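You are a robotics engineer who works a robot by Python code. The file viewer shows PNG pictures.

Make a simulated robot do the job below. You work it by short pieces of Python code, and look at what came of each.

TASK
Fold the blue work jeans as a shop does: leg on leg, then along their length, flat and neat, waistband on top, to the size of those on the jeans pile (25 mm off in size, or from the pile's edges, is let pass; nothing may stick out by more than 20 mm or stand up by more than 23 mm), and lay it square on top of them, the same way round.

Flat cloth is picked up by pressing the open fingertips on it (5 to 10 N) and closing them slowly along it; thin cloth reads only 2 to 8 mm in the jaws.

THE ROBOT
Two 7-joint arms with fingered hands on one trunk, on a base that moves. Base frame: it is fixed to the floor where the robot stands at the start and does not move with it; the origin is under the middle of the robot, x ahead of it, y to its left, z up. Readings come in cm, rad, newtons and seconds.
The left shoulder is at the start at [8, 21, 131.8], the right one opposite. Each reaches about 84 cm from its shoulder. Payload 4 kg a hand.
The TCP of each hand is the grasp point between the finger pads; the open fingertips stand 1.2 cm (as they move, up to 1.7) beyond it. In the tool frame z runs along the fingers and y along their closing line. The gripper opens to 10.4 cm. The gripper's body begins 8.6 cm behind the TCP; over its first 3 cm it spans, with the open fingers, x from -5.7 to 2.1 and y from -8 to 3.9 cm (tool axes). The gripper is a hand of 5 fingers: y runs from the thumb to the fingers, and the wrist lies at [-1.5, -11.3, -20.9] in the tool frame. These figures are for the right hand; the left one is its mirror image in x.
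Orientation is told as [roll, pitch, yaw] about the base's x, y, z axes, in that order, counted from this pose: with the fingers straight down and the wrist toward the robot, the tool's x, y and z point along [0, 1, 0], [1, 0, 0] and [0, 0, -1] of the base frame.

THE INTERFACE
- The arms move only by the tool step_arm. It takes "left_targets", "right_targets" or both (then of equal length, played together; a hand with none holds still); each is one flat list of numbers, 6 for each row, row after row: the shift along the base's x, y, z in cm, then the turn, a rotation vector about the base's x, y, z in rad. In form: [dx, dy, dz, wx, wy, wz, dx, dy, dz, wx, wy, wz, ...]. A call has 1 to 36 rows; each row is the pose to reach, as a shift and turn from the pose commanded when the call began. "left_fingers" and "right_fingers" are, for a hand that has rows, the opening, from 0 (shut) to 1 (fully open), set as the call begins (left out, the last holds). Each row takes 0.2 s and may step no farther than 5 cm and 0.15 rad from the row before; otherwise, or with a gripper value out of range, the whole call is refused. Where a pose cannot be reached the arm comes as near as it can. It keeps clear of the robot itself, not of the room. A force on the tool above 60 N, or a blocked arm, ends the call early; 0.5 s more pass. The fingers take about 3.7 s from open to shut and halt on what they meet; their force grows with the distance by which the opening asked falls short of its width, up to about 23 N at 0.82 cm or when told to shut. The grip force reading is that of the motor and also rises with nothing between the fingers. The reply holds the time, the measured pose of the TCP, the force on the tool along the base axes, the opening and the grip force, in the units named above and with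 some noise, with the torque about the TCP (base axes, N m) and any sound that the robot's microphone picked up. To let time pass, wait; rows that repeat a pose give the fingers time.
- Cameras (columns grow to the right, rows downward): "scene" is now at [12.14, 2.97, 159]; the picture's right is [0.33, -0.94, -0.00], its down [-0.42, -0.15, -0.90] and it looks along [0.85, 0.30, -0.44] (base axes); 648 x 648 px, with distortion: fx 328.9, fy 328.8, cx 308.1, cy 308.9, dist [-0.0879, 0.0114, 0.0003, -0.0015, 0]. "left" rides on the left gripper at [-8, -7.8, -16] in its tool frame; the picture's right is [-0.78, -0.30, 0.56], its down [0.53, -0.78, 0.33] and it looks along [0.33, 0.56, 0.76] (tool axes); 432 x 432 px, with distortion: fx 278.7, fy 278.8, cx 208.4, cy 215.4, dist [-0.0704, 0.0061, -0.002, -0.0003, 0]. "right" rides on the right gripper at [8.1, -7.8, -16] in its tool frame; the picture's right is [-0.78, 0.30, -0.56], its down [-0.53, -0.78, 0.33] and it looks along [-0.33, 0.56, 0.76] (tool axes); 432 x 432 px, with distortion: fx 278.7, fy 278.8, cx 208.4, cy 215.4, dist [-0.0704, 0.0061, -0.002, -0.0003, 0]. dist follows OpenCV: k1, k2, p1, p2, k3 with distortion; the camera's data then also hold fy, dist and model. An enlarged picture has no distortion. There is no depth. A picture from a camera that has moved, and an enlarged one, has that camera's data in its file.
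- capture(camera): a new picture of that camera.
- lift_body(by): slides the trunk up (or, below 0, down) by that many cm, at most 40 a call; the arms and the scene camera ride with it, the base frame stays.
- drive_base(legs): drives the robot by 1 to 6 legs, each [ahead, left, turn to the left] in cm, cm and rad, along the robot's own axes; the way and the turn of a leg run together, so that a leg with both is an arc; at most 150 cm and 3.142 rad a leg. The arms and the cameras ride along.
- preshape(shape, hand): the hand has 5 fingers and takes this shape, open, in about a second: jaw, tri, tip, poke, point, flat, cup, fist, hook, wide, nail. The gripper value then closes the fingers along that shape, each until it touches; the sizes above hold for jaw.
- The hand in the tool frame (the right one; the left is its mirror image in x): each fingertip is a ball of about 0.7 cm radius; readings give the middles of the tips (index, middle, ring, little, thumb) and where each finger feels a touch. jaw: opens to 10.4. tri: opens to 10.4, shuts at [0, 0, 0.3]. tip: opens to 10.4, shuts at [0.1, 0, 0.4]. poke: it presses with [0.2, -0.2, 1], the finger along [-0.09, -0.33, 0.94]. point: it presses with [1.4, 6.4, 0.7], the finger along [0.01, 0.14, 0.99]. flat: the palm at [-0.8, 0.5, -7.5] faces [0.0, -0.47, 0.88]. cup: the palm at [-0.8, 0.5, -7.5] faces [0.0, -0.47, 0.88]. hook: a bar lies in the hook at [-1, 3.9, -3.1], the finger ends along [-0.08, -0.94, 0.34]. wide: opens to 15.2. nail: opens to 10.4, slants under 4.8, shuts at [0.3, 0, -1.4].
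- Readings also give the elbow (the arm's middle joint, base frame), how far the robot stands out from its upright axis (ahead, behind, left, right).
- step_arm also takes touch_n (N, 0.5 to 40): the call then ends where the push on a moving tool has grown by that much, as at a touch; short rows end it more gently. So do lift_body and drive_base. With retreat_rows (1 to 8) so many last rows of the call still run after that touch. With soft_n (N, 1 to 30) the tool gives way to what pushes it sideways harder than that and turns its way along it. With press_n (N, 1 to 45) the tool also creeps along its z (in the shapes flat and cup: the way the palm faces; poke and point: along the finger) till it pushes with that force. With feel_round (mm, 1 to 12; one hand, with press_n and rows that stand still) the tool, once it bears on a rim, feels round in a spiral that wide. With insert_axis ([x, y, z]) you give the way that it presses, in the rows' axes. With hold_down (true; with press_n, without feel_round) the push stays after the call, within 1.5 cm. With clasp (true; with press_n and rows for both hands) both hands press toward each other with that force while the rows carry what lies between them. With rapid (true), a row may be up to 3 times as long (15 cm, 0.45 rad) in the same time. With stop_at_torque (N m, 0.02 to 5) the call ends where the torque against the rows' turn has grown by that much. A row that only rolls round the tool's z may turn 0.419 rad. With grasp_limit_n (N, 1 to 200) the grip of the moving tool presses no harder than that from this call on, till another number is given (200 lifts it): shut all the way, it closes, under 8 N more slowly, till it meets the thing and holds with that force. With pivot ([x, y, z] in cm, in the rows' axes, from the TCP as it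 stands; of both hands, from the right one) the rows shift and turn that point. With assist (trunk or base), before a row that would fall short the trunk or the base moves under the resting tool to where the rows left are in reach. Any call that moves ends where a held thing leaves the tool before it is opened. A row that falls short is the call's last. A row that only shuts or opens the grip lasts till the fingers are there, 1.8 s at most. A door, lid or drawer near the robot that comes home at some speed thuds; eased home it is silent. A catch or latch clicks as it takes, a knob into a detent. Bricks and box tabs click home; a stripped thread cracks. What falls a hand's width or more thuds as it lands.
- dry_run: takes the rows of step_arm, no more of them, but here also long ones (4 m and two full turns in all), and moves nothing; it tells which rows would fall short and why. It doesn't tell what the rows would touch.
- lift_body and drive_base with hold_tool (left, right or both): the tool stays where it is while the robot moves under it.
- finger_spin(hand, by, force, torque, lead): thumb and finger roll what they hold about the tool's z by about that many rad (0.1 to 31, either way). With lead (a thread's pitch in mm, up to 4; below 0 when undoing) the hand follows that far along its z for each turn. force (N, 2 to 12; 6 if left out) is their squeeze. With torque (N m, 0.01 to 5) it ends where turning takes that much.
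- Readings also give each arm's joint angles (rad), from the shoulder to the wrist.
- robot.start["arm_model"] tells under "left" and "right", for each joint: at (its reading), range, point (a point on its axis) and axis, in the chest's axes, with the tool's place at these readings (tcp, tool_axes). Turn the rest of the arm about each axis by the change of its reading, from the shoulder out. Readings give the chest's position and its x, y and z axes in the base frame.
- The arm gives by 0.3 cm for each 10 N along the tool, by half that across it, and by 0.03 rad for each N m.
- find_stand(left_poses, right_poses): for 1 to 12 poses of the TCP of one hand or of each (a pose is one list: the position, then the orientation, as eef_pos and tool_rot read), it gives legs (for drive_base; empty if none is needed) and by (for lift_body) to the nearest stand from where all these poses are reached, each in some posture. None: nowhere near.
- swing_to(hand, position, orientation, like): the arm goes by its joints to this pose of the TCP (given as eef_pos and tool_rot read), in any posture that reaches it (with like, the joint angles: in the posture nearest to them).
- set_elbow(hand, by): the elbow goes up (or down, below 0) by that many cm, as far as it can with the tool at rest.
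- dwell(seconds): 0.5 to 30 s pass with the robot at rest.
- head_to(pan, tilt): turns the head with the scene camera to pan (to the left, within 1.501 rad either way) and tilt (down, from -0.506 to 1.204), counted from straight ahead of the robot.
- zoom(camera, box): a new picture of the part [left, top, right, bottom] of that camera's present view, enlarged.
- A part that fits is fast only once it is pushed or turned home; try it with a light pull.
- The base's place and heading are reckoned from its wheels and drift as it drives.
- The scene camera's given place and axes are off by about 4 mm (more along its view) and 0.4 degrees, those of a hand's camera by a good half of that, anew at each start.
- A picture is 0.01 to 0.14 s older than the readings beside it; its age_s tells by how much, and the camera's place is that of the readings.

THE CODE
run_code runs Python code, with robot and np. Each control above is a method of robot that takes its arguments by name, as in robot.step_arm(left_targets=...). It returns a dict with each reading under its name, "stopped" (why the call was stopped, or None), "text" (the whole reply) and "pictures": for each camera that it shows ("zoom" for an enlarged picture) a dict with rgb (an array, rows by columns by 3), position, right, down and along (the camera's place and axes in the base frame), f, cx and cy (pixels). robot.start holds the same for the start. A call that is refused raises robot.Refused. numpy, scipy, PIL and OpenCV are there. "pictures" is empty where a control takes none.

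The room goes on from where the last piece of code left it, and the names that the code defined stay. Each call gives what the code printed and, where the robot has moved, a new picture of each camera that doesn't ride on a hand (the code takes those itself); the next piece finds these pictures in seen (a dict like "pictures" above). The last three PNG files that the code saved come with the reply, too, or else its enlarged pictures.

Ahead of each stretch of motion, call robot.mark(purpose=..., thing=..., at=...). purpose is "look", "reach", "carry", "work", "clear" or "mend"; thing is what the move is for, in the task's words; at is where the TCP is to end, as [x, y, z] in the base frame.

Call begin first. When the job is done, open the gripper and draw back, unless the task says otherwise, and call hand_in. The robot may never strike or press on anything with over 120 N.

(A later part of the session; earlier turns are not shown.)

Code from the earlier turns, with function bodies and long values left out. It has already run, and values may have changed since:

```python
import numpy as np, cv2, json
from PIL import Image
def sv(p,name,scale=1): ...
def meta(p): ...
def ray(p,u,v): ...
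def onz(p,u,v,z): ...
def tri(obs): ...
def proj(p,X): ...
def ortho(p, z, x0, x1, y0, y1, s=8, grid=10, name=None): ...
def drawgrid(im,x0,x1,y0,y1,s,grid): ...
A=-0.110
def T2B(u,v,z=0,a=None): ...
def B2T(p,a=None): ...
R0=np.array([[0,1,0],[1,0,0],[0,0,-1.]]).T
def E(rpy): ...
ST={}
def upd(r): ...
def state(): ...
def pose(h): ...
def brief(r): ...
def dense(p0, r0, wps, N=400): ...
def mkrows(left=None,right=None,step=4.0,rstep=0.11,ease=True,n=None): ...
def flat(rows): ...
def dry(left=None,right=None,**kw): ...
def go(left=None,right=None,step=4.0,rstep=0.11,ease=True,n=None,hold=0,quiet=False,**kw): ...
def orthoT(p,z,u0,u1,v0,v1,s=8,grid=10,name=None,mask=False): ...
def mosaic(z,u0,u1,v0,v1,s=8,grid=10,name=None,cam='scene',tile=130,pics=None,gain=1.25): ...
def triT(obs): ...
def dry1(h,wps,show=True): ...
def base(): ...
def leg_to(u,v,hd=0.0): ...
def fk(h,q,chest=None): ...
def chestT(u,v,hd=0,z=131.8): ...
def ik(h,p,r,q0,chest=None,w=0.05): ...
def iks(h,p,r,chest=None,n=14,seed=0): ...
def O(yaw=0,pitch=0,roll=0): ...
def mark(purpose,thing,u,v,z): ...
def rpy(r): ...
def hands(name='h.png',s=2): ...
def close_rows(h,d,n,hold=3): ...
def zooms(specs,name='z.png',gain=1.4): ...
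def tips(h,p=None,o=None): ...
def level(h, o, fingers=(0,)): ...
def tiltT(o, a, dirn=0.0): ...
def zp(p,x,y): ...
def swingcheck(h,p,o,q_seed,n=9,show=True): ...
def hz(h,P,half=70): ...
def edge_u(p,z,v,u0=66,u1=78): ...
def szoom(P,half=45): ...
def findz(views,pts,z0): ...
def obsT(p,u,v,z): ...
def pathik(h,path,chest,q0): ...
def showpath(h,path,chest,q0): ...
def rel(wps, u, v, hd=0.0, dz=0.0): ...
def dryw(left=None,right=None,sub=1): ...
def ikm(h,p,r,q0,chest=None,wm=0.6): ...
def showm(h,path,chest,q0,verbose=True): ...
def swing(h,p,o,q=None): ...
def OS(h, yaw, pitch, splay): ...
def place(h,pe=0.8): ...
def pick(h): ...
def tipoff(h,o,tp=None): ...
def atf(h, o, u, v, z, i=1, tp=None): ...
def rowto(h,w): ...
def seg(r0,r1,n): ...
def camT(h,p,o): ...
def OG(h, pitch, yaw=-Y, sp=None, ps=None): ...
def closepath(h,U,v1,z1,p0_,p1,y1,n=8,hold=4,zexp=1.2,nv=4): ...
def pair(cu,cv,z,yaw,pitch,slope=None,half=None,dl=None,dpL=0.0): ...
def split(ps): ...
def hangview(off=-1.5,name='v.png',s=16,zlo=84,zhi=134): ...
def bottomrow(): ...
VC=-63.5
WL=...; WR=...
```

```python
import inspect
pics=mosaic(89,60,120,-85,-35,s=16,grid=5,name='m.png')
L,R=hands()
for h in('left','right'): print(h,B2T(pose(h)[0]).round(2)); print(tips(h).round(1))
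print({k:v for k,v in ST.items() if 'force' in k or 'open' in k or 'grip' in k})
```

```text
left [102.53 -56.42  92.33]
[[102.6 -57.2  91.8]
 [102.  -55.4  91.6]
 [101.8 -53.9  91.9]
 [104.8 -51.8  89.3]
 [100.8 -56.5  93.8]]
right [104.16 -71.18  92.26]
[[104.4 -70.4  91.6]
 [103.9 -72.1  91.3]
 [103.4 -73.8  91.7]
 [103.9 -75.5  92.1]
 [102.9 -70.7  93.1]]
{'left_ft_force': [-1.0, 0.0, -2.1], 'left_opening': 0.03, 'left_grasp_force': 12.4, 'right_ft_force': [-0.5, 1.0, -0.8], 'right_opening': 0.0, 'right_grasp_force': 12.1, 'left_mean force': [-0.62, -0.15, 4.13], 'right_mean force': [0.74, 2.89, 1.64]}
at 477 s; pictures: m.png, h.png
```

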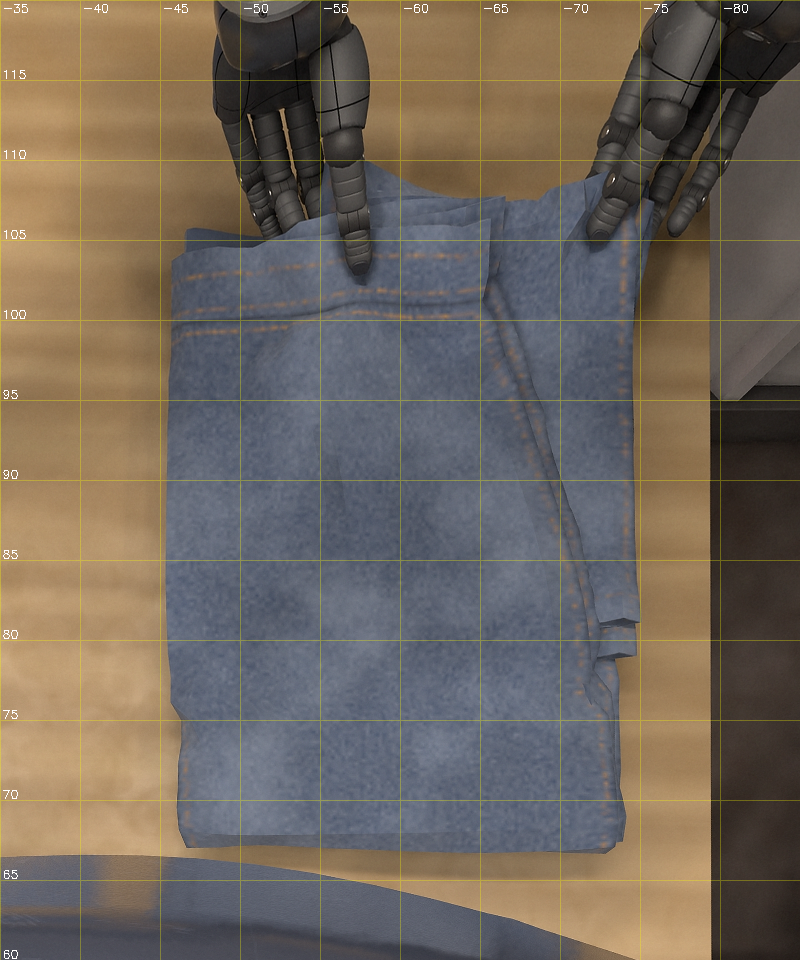

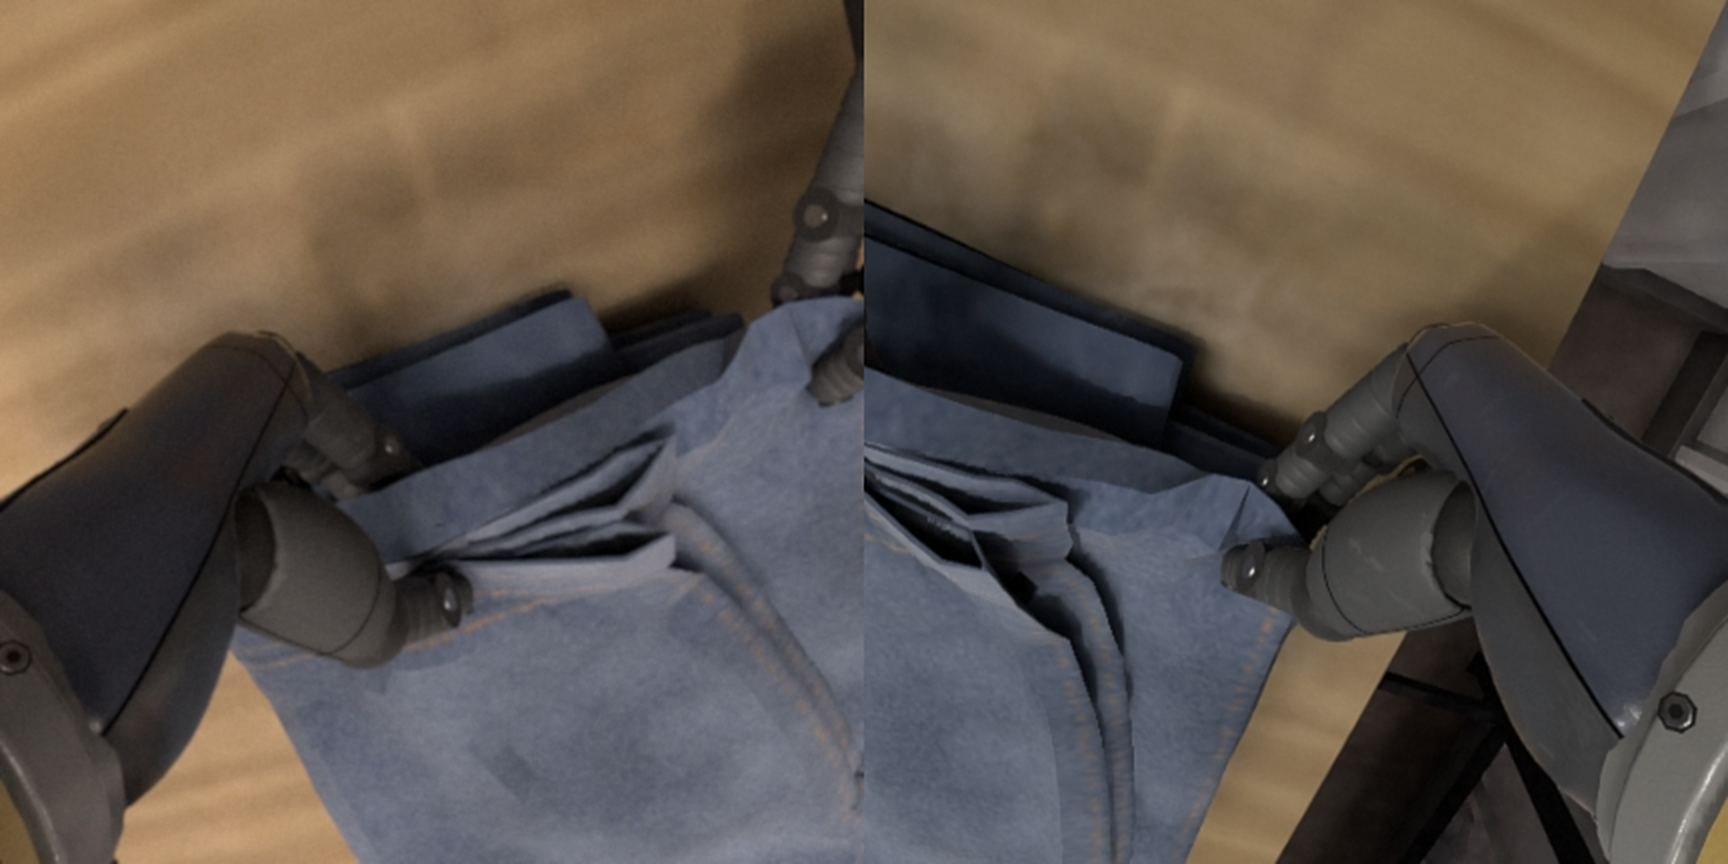

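```python
pl,ol=pose('left');pr,orr=pose('right')
d=T2B(1.6,-0.5,-0.7)
print(dryw([(pl+d,ol),(pl+d+T2B(5,0,0.3),ol)],[(pr+d,orr),(pr+d+T2B(5,0,0.3),orr)]))
mark('carry','blue work jeans',104.1,-56.9,91.6)
r=go(left=[(pl+d,ol)],right=[(pr+d,orr)],n=5,hold=1)
pics=mosaic(89,60,120,-85,-35,s=16,grid=5,name='m.png')
L,R=hands()
```

```text
right hand would fall short: row 2 (row 2: joint 4 at its end (1 is at the shoulder); short by 0.9 cm and 0.0 rad; the last pose is in reach with the trunk moved by -5.0 cm; with assist the robot looks for a place from which the rows are in reach)
t 477.9 stopped: None
  left T [104.17 -56.92  91.67] rot [-0.281, 0.857, -0.035] F [-1.7, -0.1, -1.5] open 0.03 grip 11.4 elb [ 91. -26. 117.]
  right T [105.81 -71.68  91.57] rot [0.281, 0.86, -0.178] F [-3.2, 0.6, -1.2] open 0.0 grip 12.4 elb [ 84. -85. 121.]
  | left joints allow a turn about the tool's z of: [1.396, -0.698]
  | right joints allow a turn about the tool's z of: [0.873, -0.698]
at 478 s; pictures: scene, m.png, h.png
```

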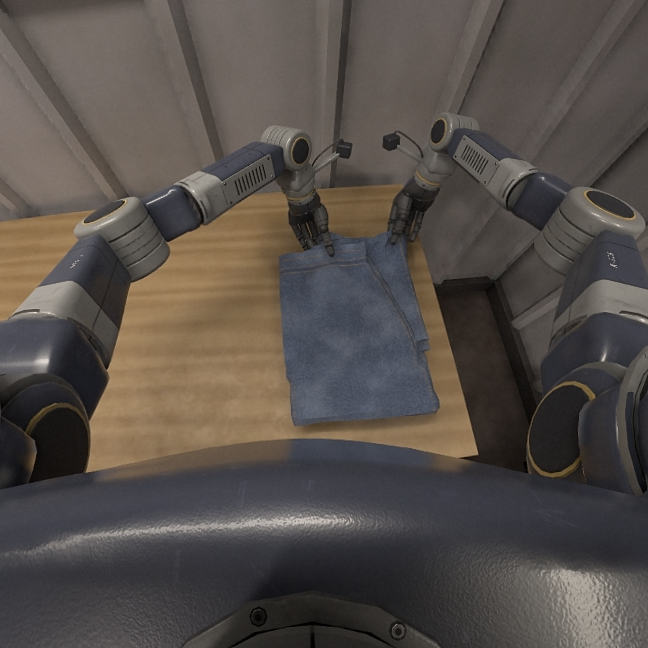

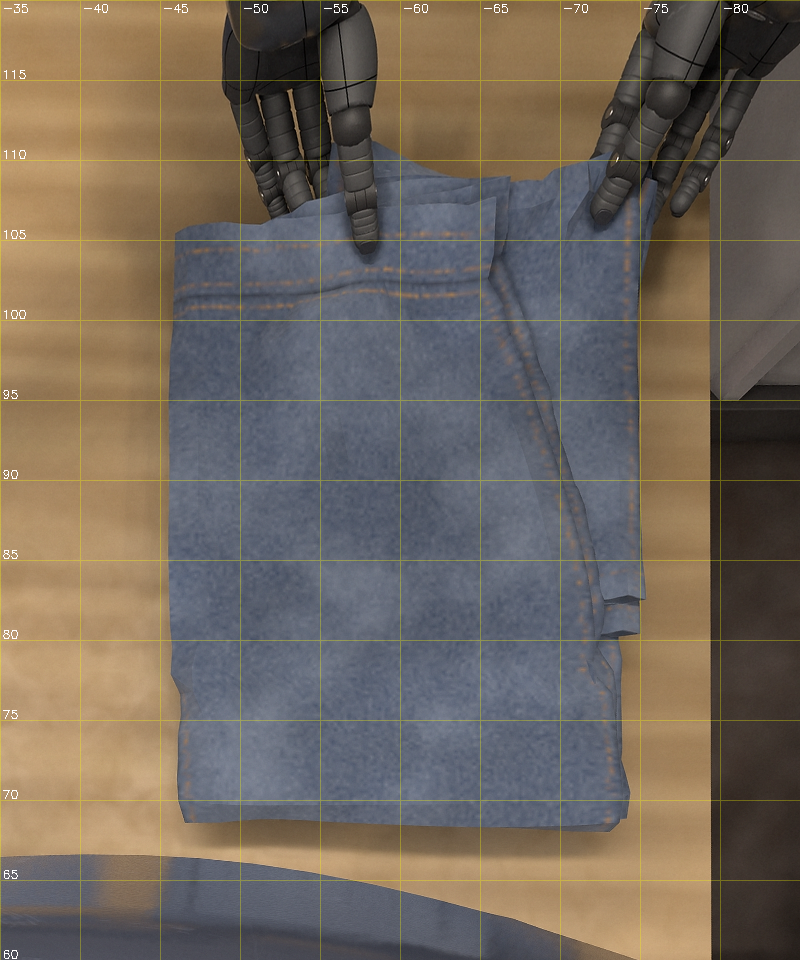

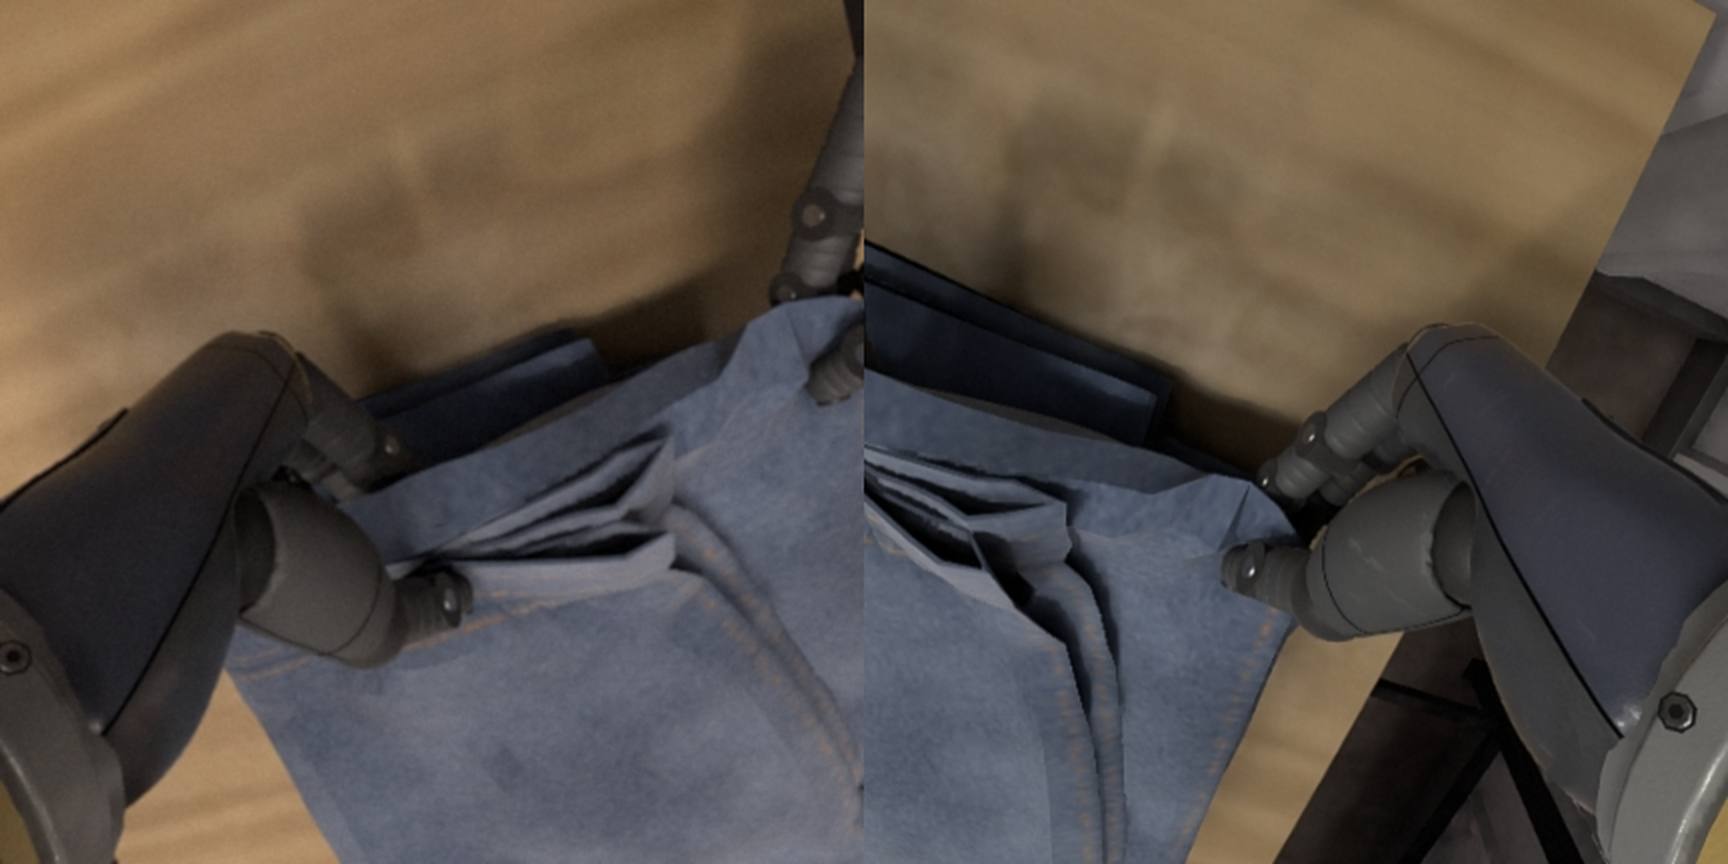

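```python
pl,ol=pose('left');pr,orr=pose('right')
for pt in (0.86,0.78,0.7):
    Lw=[(T2B(107,-56.7,91.7),OG('left',(0.86+pt)/2,0)),(T2B(110.5,-56.5,92.0),OG('left',pt,0))]
    Rw=[(T2B(108,-72.2,91.6),OG('right',(0.86+pt)/2,0)),(T2B(110.5,-73.5,92.0),OG('right',pt,0)),(T2B(111,-75,96.0),OG('right',pt-0.05,0))]
    print(pt,dryw(Lw,Rw))
    tp=[[0.6,3.0,0.5],[-1.1,3.0,0.5],[-2.8,3.1,0.1],[-4.3,3.2,-1.4],[0,-3.1,0.3]]
    tl=[[-a,b,c] for a,b,c in tp]
    print((tipoff('left',Lw[1][1],tl)+B2T(Lw[1][0])).round(1).tolist())
    print((tipoff('right',Rw[1][1],tp)+B2T(Rw[1][0])).round(1).tolist())
```

```text
0.86 right hand would fall short: row 2 (row 2: joint 4 at its end (1 is at the shoulder); short by 0.9 cm and 0.0 rad; another posture of the arm reaches the last pose; with assist the robot looks for a place from which the rows are in reach)
[[112.3, -57.1, 89.5], [111.8, -55.5, 89.2], [111.7, -53.7, 89.1], [112.4, -51.8, 89.7], [108.3, -56.7, 94.2]]
[[112.3, -72.9, 89.5], [111.8, -74.5, 89.2], [111.7, -76.3, 89.1], [112.4, -78.2, 89.7], [108.3, -73.3, 94.2]]
0.78 every row is in reach
[[112.5, -57.1, 89.7], [112.0, -55.5, 89.3], [111.9, -53.7, 89.2], [112.6, -51.8, 89.8], [108.1, -56.7, 94.0]]
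[[112.5, -72.9, 89.7], [112.0, -74.5, 89.3], [111.9, -76.3, 89.2], [112.6, -78.2, 89.8], [108.1, -73.3, 94.0]]
0.7 every row is in reach
[[112.6, -57.1, 89.8], [112.2, -55.5, 89.5], [112.1, -53.7, 89.3], [112.7, -51.8, 90.0], [108.0, -56.7, 93.8]]
[[112.6, -72.9, 89.8], [112.2, -74.5, 89.5], [112.1, -76.3, 89.3], [112.7, -78.2, 90.0], [108.0, -73.3, 93.8]]
at 478 s; pictures: scene
```

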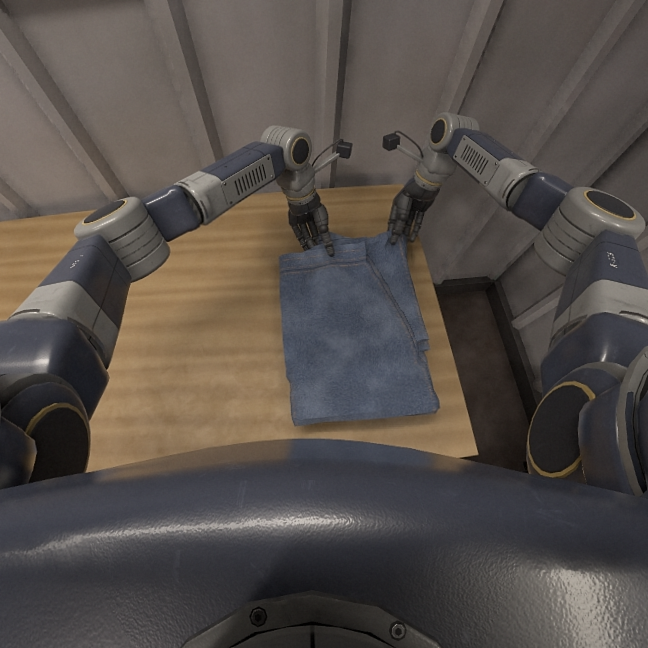

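```python
pl,ol=pose('left');pr,orr=pose('right')
mark('clear','blue work jeans',110.5,-56.5,92.0)
r=go(left=[(pl+T2B(0,0,0.1),ol)],right=[(pr+T2B(0,0,0.1),orr)],n=1,hold=6,left_fingers=0.45,right_fingers=0.45)
pt=0.78
Lw=[(T2B(107,-56.8,91.7),OG('left',(0.86+pt)/2,0)),(T2B(110.3,-56.6,91.9),OG('left',pt,0))]
Rw=[(T2B(108,-72.2,91.6),OG('right',(0.86+pt)/2,0)),(T2B(110.5,-73.5,92.0),OG('right',pt,0))]
r=go(left=Lw,right=Rw,n=7)
pics=mosaic(89,60,120,-85,-35,s=16,grid=5,name='m.png')
L,R=hands()
```

```text
t 479.8 stopped: None
  left T [104.25 -56.9   91.72] rot [-0.281, 0.855, -0.033] F [0.2, -0.3, -0.7] open 4.75 grip 0.0 elb [ 91. -26. 117.]
  right T [105.85 -71.73  91.67] rot [0.281, 0.86, -0.18] F [-1.1, 0.1, -1.4] open 4.64 grip 0.0 elb [ 84. -85. 121.]
  | left joints allow a turn about the tool's z of: [1.396, -0.698]
  | right joints allow a turn about the tool's z of: [0.873, -0.698]
t 482.4 stopped: None
  left T [110.28 -56.66  91.89] rot [-0.286, 0.784, -0.042] F [0.3, -2.3, -0.6] open 4.72 grip 0.1 elb [ 92. -30. 119.]
  right T [110.47 -73.49  91.97] rot [0.286, 0.785, -0.176] F [0.0, 1.5, -0.7] open 4.64 grip 0.1 elb [ 86. -82. 122.]
  | left joints allow a turn about the tool's z of: [1.047, -0.349]
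  | right joints allow a turn about the tool's z of: [0.524, -0.349]
at 482 s; pictures: scene, m.png, h.png
```

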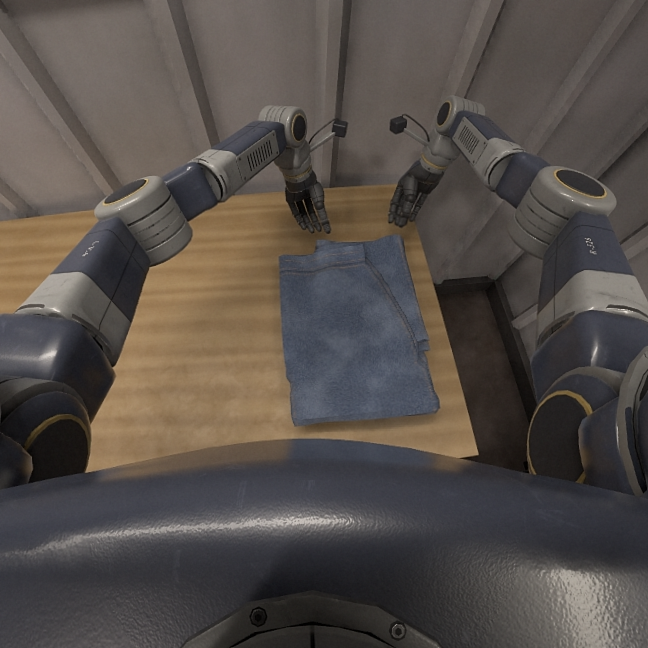

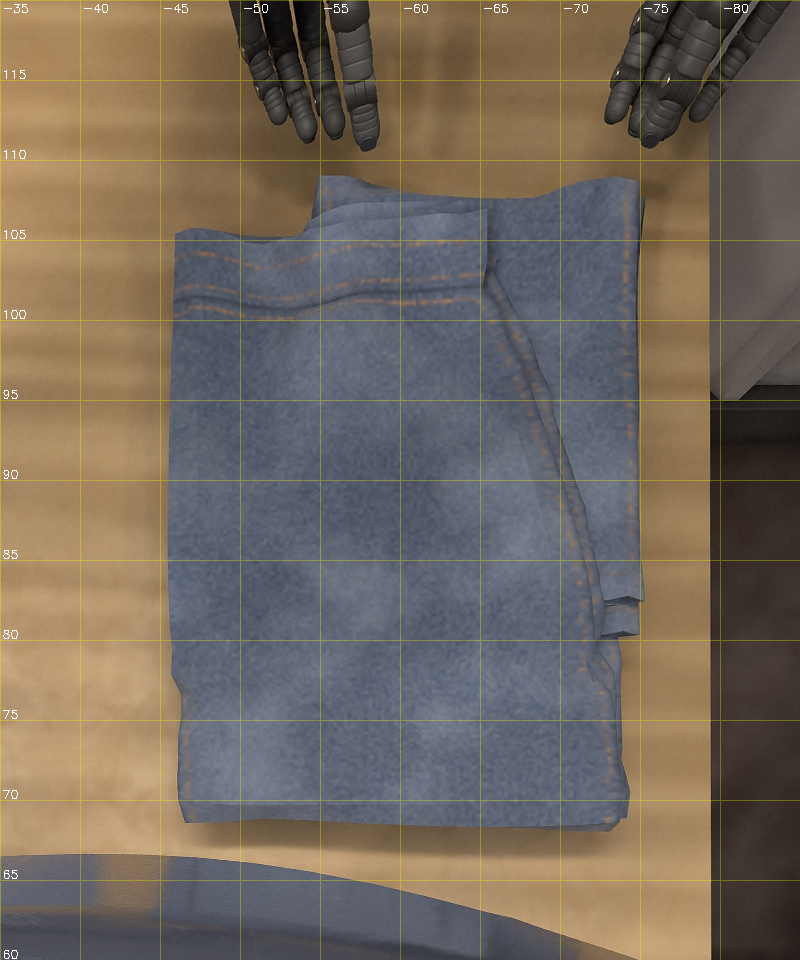

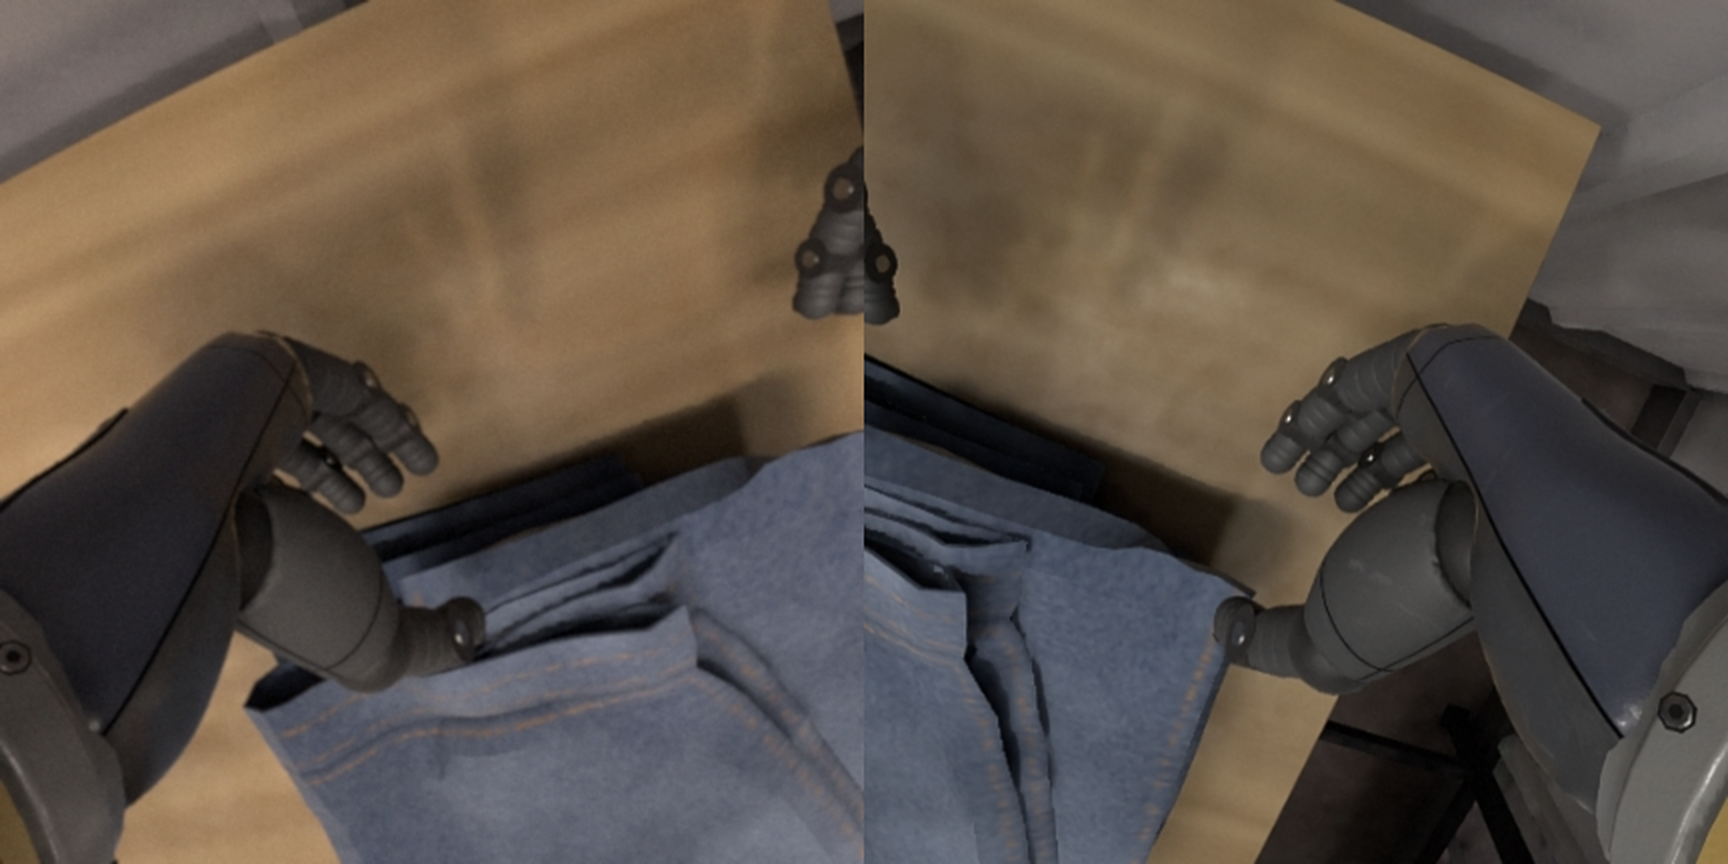

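```python
pa=zooms([('scene',[270,215,360,305]),('scene',[335,215,425,305])],'za.png')
pb=zooms([('left',[110,220,290,400]),('left',[252,190,432,370])],'zb.png')
pc=zooms([('right',[0,190,200,390])],'zc.png')
```

```text
at 482 s; pictures: za.png, zb.png, zc.png
```

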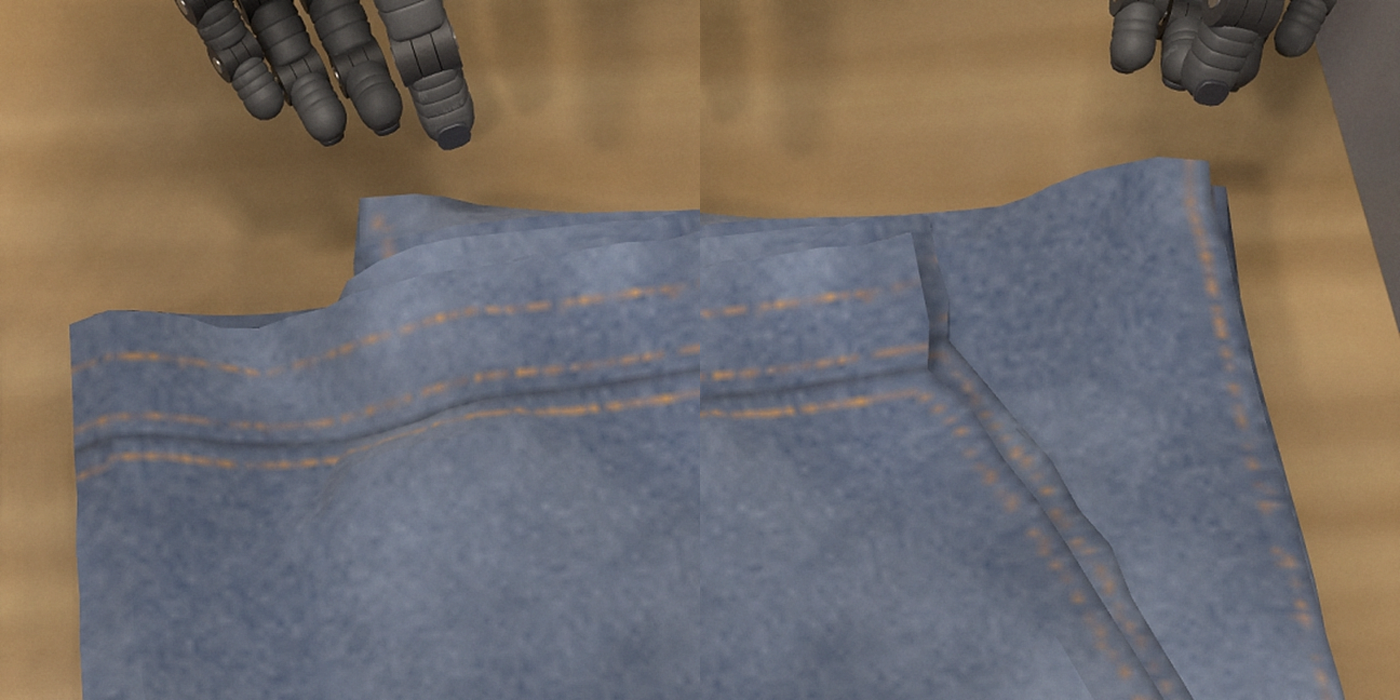

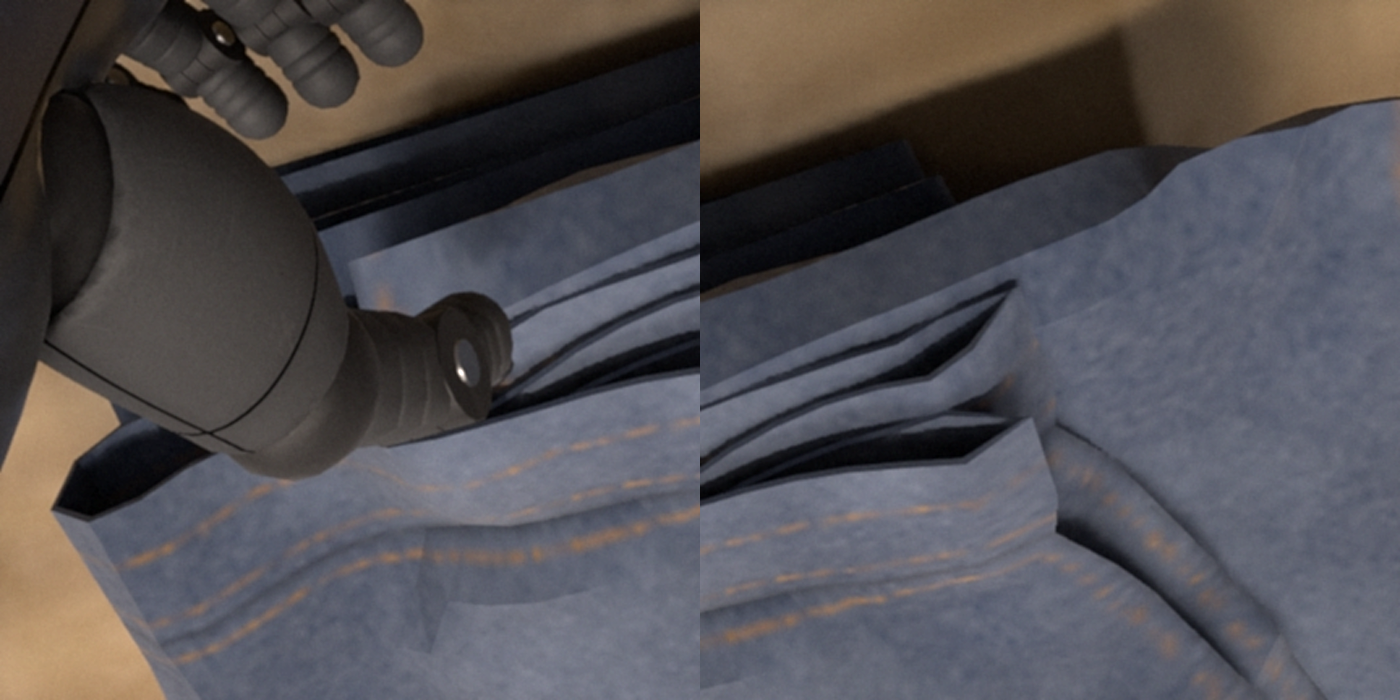

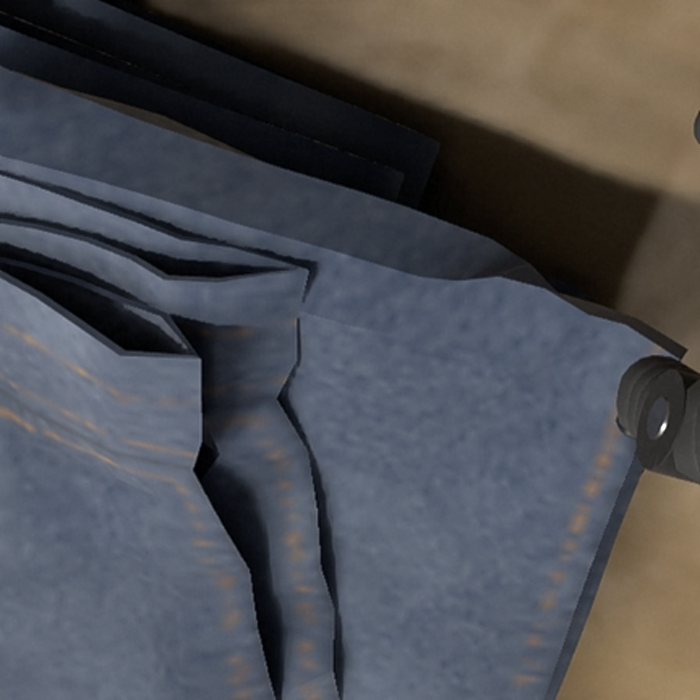

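```python
S1,S2=pa;L1,L2=pb;R1=pc[0]
pts={
'wb top outer corner':[zp(S2,212,233),zp(L2,332,419),zp(R1,201,358)],
'wb top outer seam':[zp(S2,229,368),zp(L2,357,531),zp(R1,194,470)],
'wb top kink':[zp(L2,268,461),zp(R1,120,354)],
'wb low outer corner':[zp(S2,231,222),zp(L2,318,283),zp(R1,308,269)],
'wb low seam':[zp(S2,247,340),zp(L2,357,424),zp(R1,279,399)],
'wb low kink':[zp(L2,230,380),zp(R1,166,278)],
'wb left corner':[zp(S1,70,325),zp(L1,52,511)],
'wb left 2':[zp(S1,106,311),zp(L1,90,520)],
'knee left corner':[zp(S1,360,199),zp(L1,350,261)],
'knee right':[zp(S2,509,161),zp(R1,668,352)],
'knee right low':[zp(S2,525,187),zp(R1,685,352)],
'knee dip':[zp(S2,305,206),zp(L2,412,220),zp(R1,430,278)],
'knee bump':[zp(S2,360,178),zp(L2,478,165),zp(R1,500,276)],
'pile wb corner low':[zp(L2,207,141),zp(R1,438,144)],
'pile wb corner mid':[zp(L2,240,177),zp(R1,403,172)],
}
for k,v in pts.items(): print(k,triT(v))
```

```text
wb top outer corner (array([104.48, -64.34,  92.49]), [0.21, 0.23, 0.02])
wb top outer seam (array([100.74, -64.44,  91.21]), [0.17, 0.21, 0.06])
wb top kink (array([103.93, -62.73,  92.38]), [0.06, 0.06])
wb low outer corner (array([106.15, -65.41,  90.59]), [0.27, 0.21, 0.08])
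wb low seam (array([102.33, -65.45,  90.05]), [0.16, 0.2, 0.06])
wb low kink (array([105.23, -62.73,  91.33]), [0.03, 0.03])
wb left corner (array([104.75, -46.02,  89.91]), [0.0, 0.0])
wb left 2 (array([104.68, -47.12,  90.58]), [0.02, 0.02])
knee left corner (array([108.12, -54.73,  90.22]), [0.09, 0.09])
knee right (array([107.28, -73.94,  90.94]), [0.27, 0.27])
knee right low (array([106.93, -74.52,  90.05]), [0.33, 0.33])
knee dip (array([106.67, -67.85,  90.18]), [0.25, 0.31, 0.08])
knee bump (array([107.38, -69.45,  90.32]), [0.42, 0.4, 0.03])
pile wb corner low (array([107.14, -65.77,  83.09]), [0.02, 0.02])
pile wb corner mid (array([107.  , -65.61,  85.77]), [0.03, 0.03])
at 482 s; pictures: none, as the robot has not moved
```

```python
def tiles(cam,u0,u1,v0,v1,z=90,tile=130):
    p=robot.capture(camera=cam)['pictures'][cam];H,W=p['rgb'].shape[:2]
    U,V=np.meshgrid(np.linspace(u0,u1,40),np.linspace(v0,v1,40))
    a,b=proj(p,np.stack([U*np.cos(A)-V*np.sin(A),U*np.sin(A)+V*np.cos(A),np.full_like(U,z)],-1))
    ok=(a>0)&(a<W)&(b>0)&(b<H);a=a[ok];b=b[ok];pics=[]
    if len(a)==0: return pics
    st=int(tile*.75);done=set()
    for x in range(int(a.min())-12,int(a.max())+1,st):
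        for y in range(int(b.min())-12,int(b.max())+1,st):
            xx=int(np.clip(x,0,W-tile));yy=int(np.clip(y,0,H-tile))
            if (xx,yy) not in done and ((a>xx)&(a<xx+tile)&(b>yy)&(b<yy+tile)).any():
                done.add((xx,yy));pics.append(robot.zoom(camera=cam,box=[xx,yy,xx+tile,yy+tile])['pictures']['zoom'])
    return pics
def orth(pics,z,box,s):
    out=None
    for q in pics:
        im,m,d=orthoT(q,z,*box,s,mask=True)
        if out is None: out=np.zeros(im.shape,np.float32);best=np.zeros(im.shape[:2])
        m=m&(d>best);out[m]=im[m];best[m]=d[m]
    return out,best>0
def sweep(sets,box,zs,s=10,win=0.7,pairs=((0,1),(0,2),(1,2))):
    C=[];G=lambda x,k:cv2.GaussianBlur(x,(0,0),k)
    for z in zs:
        F=[]
        for ps in sets:
            im,m=orth(ps,z,box,s);g=np.log(im.mean(2)+5);blue=(im[...,2]>im[...,0]*1.08)
            f=G(g,0.1*s)-G(g,0.4*s);f=np.clip(f,-0.05,0.05);m=cv2.erode((m&(G(blue.astype(np.float32),0.2*s)>0.5)).astype(np.uint8),np.ones((5,5)))>0
            F.append((f*m,m))
        c=0;w=0
        for i,j in pairs:
            m=(F[i][1]&F[j][1]).astype(np.float32);a=F[i][0]*m;b=F[j][0]*m
            ww=G(m,win*s);c=c+ww*G(a*b,win*s)/np.sqrt(G(a*a,win*s)*G(b*b,win*s)+1e-12);w=w+ww
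        C.append(c/np.maximum(w,0.6))
    C=np.array(C);return np.array(zs)[C.argmax(0)],C.max(0)
box=(78,110,-78,-44)
sets=[tiles('scene',*box,tile=110),tiles('left',*box,tile=150),tiles('right',*box,tile=150)]
print([len(s) for s in sets])
Z,Q=sweep(sets,box,np.arange(86.5,93.6,0.1))
def table(Z,Q,box,s=10,du=2,dv=2,q=0.35):
    u0,u1,v0,v1=box;vs=np.arange(v1-2,v0+1,-dv)
    print('  u\\v '+' '.join('%5.0f'%v for v in vs))
    for u in np.arange(u1-2,u0+1,-du):
        print('%5.0f '%u+' '.join(('%5.1f'%Z[int((u1-u)*s),int((v1-v)*s)]) if Q[int((u1-u)*s),int((v1-v)*s)]>q else '    .' for v in vs))
table(Z,Q,box)
```

```text
[6, 9, 6]
  u\v   -46   -48   -50   -52   -54   -56   -58   -60   -62   -64   -66   -68   -70   -72   -74   -76
  108     .     .     .     .     .  90.1  86.7  90.4  91.3  90.7  90.6  89.9  92.2     .     .     .
  106     .     .     .     .     .  87.5  91.0  91.0  88.2  88.3     .     .  88.6     .     .     .
  104     .     .  89.9     .     .  91.3  93.5  89.2  92.5  92.5     .     .     .     .     .     .
  102     .     .  89.2  89.1     .  87.8  88.0     .  92.8     .     .     .     .     .     .     .
  100     .  90.0  90.9  88.9     .     .  90.5     .     .  91.2  89.0     .     .     .  90.1     .
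   98     .     .     .  89.1  89.6     .  89.9     .     .     .  90.6     .  91.9     .  89.6     .
   96  87.4     .  88.8     .     .     .     .     .     .     .     .     .     .     .  89.7     .
   94  86.9     .  88.7     .     .     .     .     .     .     .     .  91.4     .  89.7     .     .
   92     .     .     .     .     .     .     .     .  92.8  92.7     .     .  90.9  89.6  89.8     .
   90     .     .     .     .     .     .     .     .     .  90.5  91.8     .     .  89.5     .     .
   88     .     .     .     .     .     .     .     .  90.7  91.0     .     .  87.0     .  87.9     .
   86     .     .     .     .     .     .     .     .     .     .     .  89.2     .     .     .     .
   84     .     .     .     .     .     .     .  86.7     .  87.5     .     .     .     .     .     .
   82     .     .     .     .     .     .     .     .     .     .     .     .     .     .     .     .
   80     .     .     .     .     .     .     .     .     .     .     .     .     .     .     .     .
at 482 s; pictures: 1321_zoom.png, 1322_zoom.png, 1323_zoom.png
```

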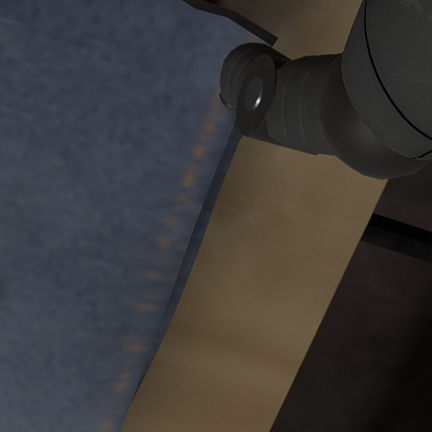

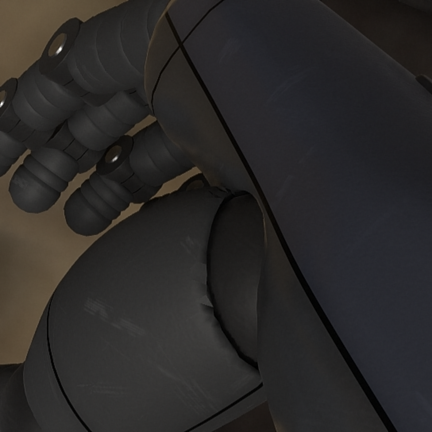

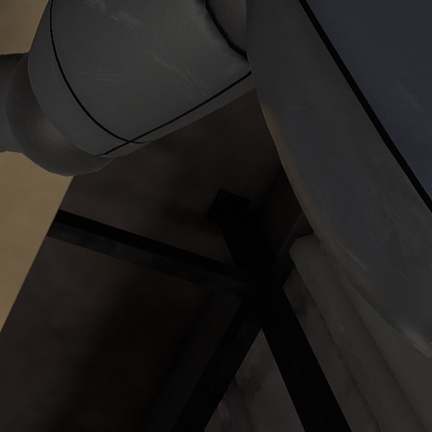

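```python
def hdir(p): return p
def shifted(p,d):
    q=dict(p);q['position']=np.array(p['position'])+d;return q
# offset of the scene camera relative to the two hand cameras
for k in ['wb top outer corner','wb top outer seam','wb low outer corner','wb low seam','knee dip']:
    v=pts[k];X,e=tri(v[1:]);p,x,y=v[0];Xs=onz(p,x,y,X[2]);print(k,B2T(X).round(2),np.round(e,2),(B2T(Xs)-B2T(X)).round(2))
Z,Q=sweep(sets[1:],box,np.arange(86.5,93.6,0.1),pairs=((0,1),),win=0.9)
table(Z,Q,box,q=0.3)
Image.fromarray(np.hstack([np.clip(orth(s_,90,box,16)[0]*1.5,0,255).astype(np.uint8) for s_ in sets])).save('o.png')
```

```text
wb top outer corner [104.2  -64.22  92.09] [0.02 0.02] [ 0.61 -0.45  0.  ]
wb top outer seam [100.41 -64.35  90.82] [0.07 0.07] [ 0.61 -0.38  0.  ]
wb low outer corner [106.04 -65.28  90.35] [0.06 0.06] [ 0.29 -0.47  0.  ]
wb low seam [102.02 -65.38  89.64] [0.06 0.06] [ 0.61 -0.35  0.  ]
knee dip [106.28 -67.82  89.45] [0.02 0.02] [ 1.02 -0.51  0.  ]
  u\v   -46   -48   -50   -52   -54   -56   -58   -60   -62   -64   -66   -68   -70   -72   -74   -76
  108     .     .     .     .     .  86.6  86.7  86.6  89.6  89.6  90.6  90.4  93.0     .     .     .
  106     .     .     .     .     .  86.6  87.1  87.1  87.1  86.5  86.5  89.9  90.1  89.9     .     .
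  104     .     .     .     .     .     .  87.4  86.8  92.2  91.9  89.8  89.9  89.9  89.7     .     .
  102     .     .     .     .     .     .  86.7  91.0  91.5  91.3  89.5  89.4  89.6  89.7     .     .
  100     .     .     .     .     .     .     .     .     .  91.0  89.4  89.3  89.4     .     .     .
   98     .     .     .     .     .     .     .     .     .  90.6  90.4  89.4  92.1     .  87.2     .
   96     .     .     .     .     .     .     .  89.8     .     .  90.2  93.2  89.2     .  86.5     .
   94     .     .     .     .     .     .     .     .     .  93.5  90.0  93.1  89.2     .     .     .
   92     .     .     .     .     .     .     .     .  91.8  92.8  92.8  86.5  89.1     .     .     .
   90     .     .     .     .     .     .     .     .  90.9  91.5  90.6  89.6  89.2     .     .     .
   88     .     .     .     .     .     .     .     .  89.5  90.1  90.0     .  87.2     .     .     .
   86     .     .     .     .     .     .     .  87.4  88.2  88.7  88.6     .     .     .     .     .
   84     .     .     .     .     .     .     .  86.5  87.0  87.3  87.2     .     .     .     .     .
   82     .     .     .     .     .     .     .     .     .     .     .     .     .     .     .     .
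   80     .     .     .     .     .     .     .     .     .     .     .     .     .     .     .     .
at 482 s; pictures: o.png
```

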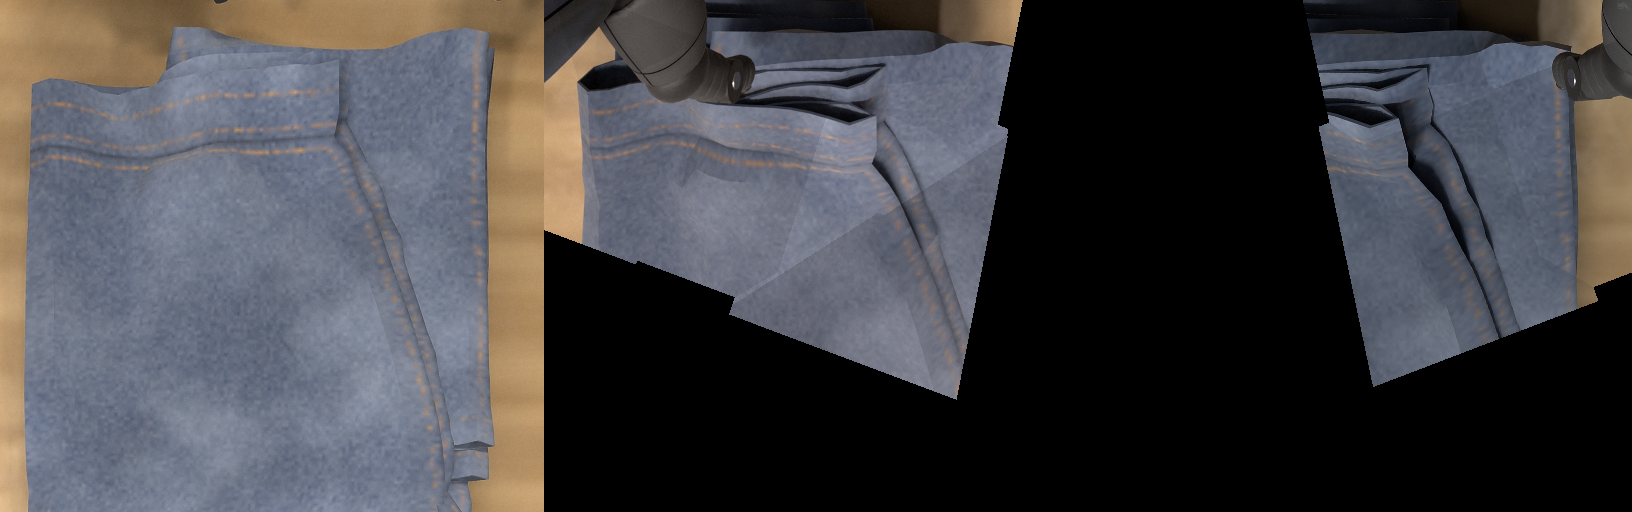

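```python
print(ST['right_fingertips'])
P=0.9;oR=O(0,P)
def atF(h,o,u,v,z,i=1,tp=None):
    d=tipoff(h,o,tp)[i];return (T2B(u-d[0],v-d[1],z-d[2]),o)
VM=-62.0
Rw=[atF('right',OG('right',0.8,0),111.5,-71,90.5),atF('right',oR,108.8,VM-1,91.6),atF('right',oR,107.2,VM,91.3),atF('right',oR,106.6,VM,90.1),atF('right',oR,106.3,VM,89.5),atF('right',oR,103,VM,89.9)]
for w in Rw: print(B2T(w[0]).round(1),(tipoff('right',w[1])+B2T(w[0])).round(1).tolist())
oL=OG('left',0.7,0)
Lw=[(T2B(109.5,-50,93.5),OG('left',0.75,0)),(T2B(107,-40,96),oL),(T2B(106,-37,97),oL)]
print(dryw(Lw,Rw))
def campose(h,p,o):
    M=o.as_matrix()@R0;sg=1 if h=='right' else -1
    pos=p+M@np.array([8.05*sg,-7.8,-16]);rt=M@np.array([-0.78,0.30*sg,-0.56*sg]);dn=M@np.array([-0.53*sg,-0.78,0.33]);al=M@np.array([-0.33*sg,0.56,0.76])
    return pos,rt,dn,al
def pix(h,p,o,X):
    pos,rt,dn,al=campose(h,p,o);d=T2B(*X)-pos;return np.round([208+279*d@rt/(d@al),215+279*d@dn/(d@al)])
for a,b in zip(Lw,Rw): print(B2T(campose('left',*a)[0]).round(1),B2T(campose('right',*b)[0]).round(1))
print(B2T(campose('right',*Rw[-1])[0]).round(1))
for X in [(104,-64,92),(106,-60,90),(107,-74,90),(104,-46,90)]: print(X,pix('left',*Lw[-1],X),pix('right',*Rw[3],X))
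```

```text
[[0.53, 3.05, 0.41], [-1.15, 2.95, 0.38], [-2.82, 3.13, 0.02], [-4.18, 3.29, -1.15], [-0.01, -3.11, 0.29]]
[110.  -69.9  93.1] [[112.0, -69.4, 90.7], [111.5, -71.0, 90.5], [111.4, -72.7, 90.3], [111.9, -74.4, 90.7], [107.7, -69.7, 95.1]]
[107.3 -61.8  94.1] [[108.8, -61.3, 91.5], [108.8, -63.0, 91.6], [109.2, -64.7, 91.7], [110.2, -66.0, 92.3], [105.1, -61.9, 96.4]]
[105.7 -60.8  93.8] [[107.2, -60.3, 91.2], [107.2, -62.0, 91.3], [107.6, -63.7, 91.4], [108.6, -65.0, 92.0], [103.5, -60.9, 96.1]]
[105.1 -60.8  92.6] [[106.6, -60.3, 90.0], [106.6, -62.0, 90.1], [107.0, -63.7, 90.2], [108.0, -65.0, 90.8], [102.9, -60.9, 94.9]]
[104.8 -60.8  92. ] [[106.3, -60.3, 89.4], [106.3, -62.0, 89.5], [106.7, -63.7, 89.6], [107.7, -65.0, 90.2], [102.6, -60.9, 94.3]]
[101.5 -60.8  92.4] [[103.0, -60.3, 89.8], [103.0, -62.0, 89.9], [103.4, -63.7, 90.0], [104.4, -65.0, 90.6], [99.3, -60.9, 94.7]]
every row is in reach
[116.  -52.7 111.7] [117.4 -67.2 111. ]
[112.6 -42.7 114.5] [114.9 -53.8 110.2]
[111.6 -39.7 115.5] [113.3 -52.8 109.9]
[109.1 -52.8 108.5]
(104, -64, 92) [544. 152.] [226. 290.]
(106, -60, 90) [464. 149.] [198. 231.]
(107, -74, 90) [635.  73.] [327. 302.]
(104, -46, 90) [315. 227.] [ -4. 138.]
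at 482 s; pictures: scene
```

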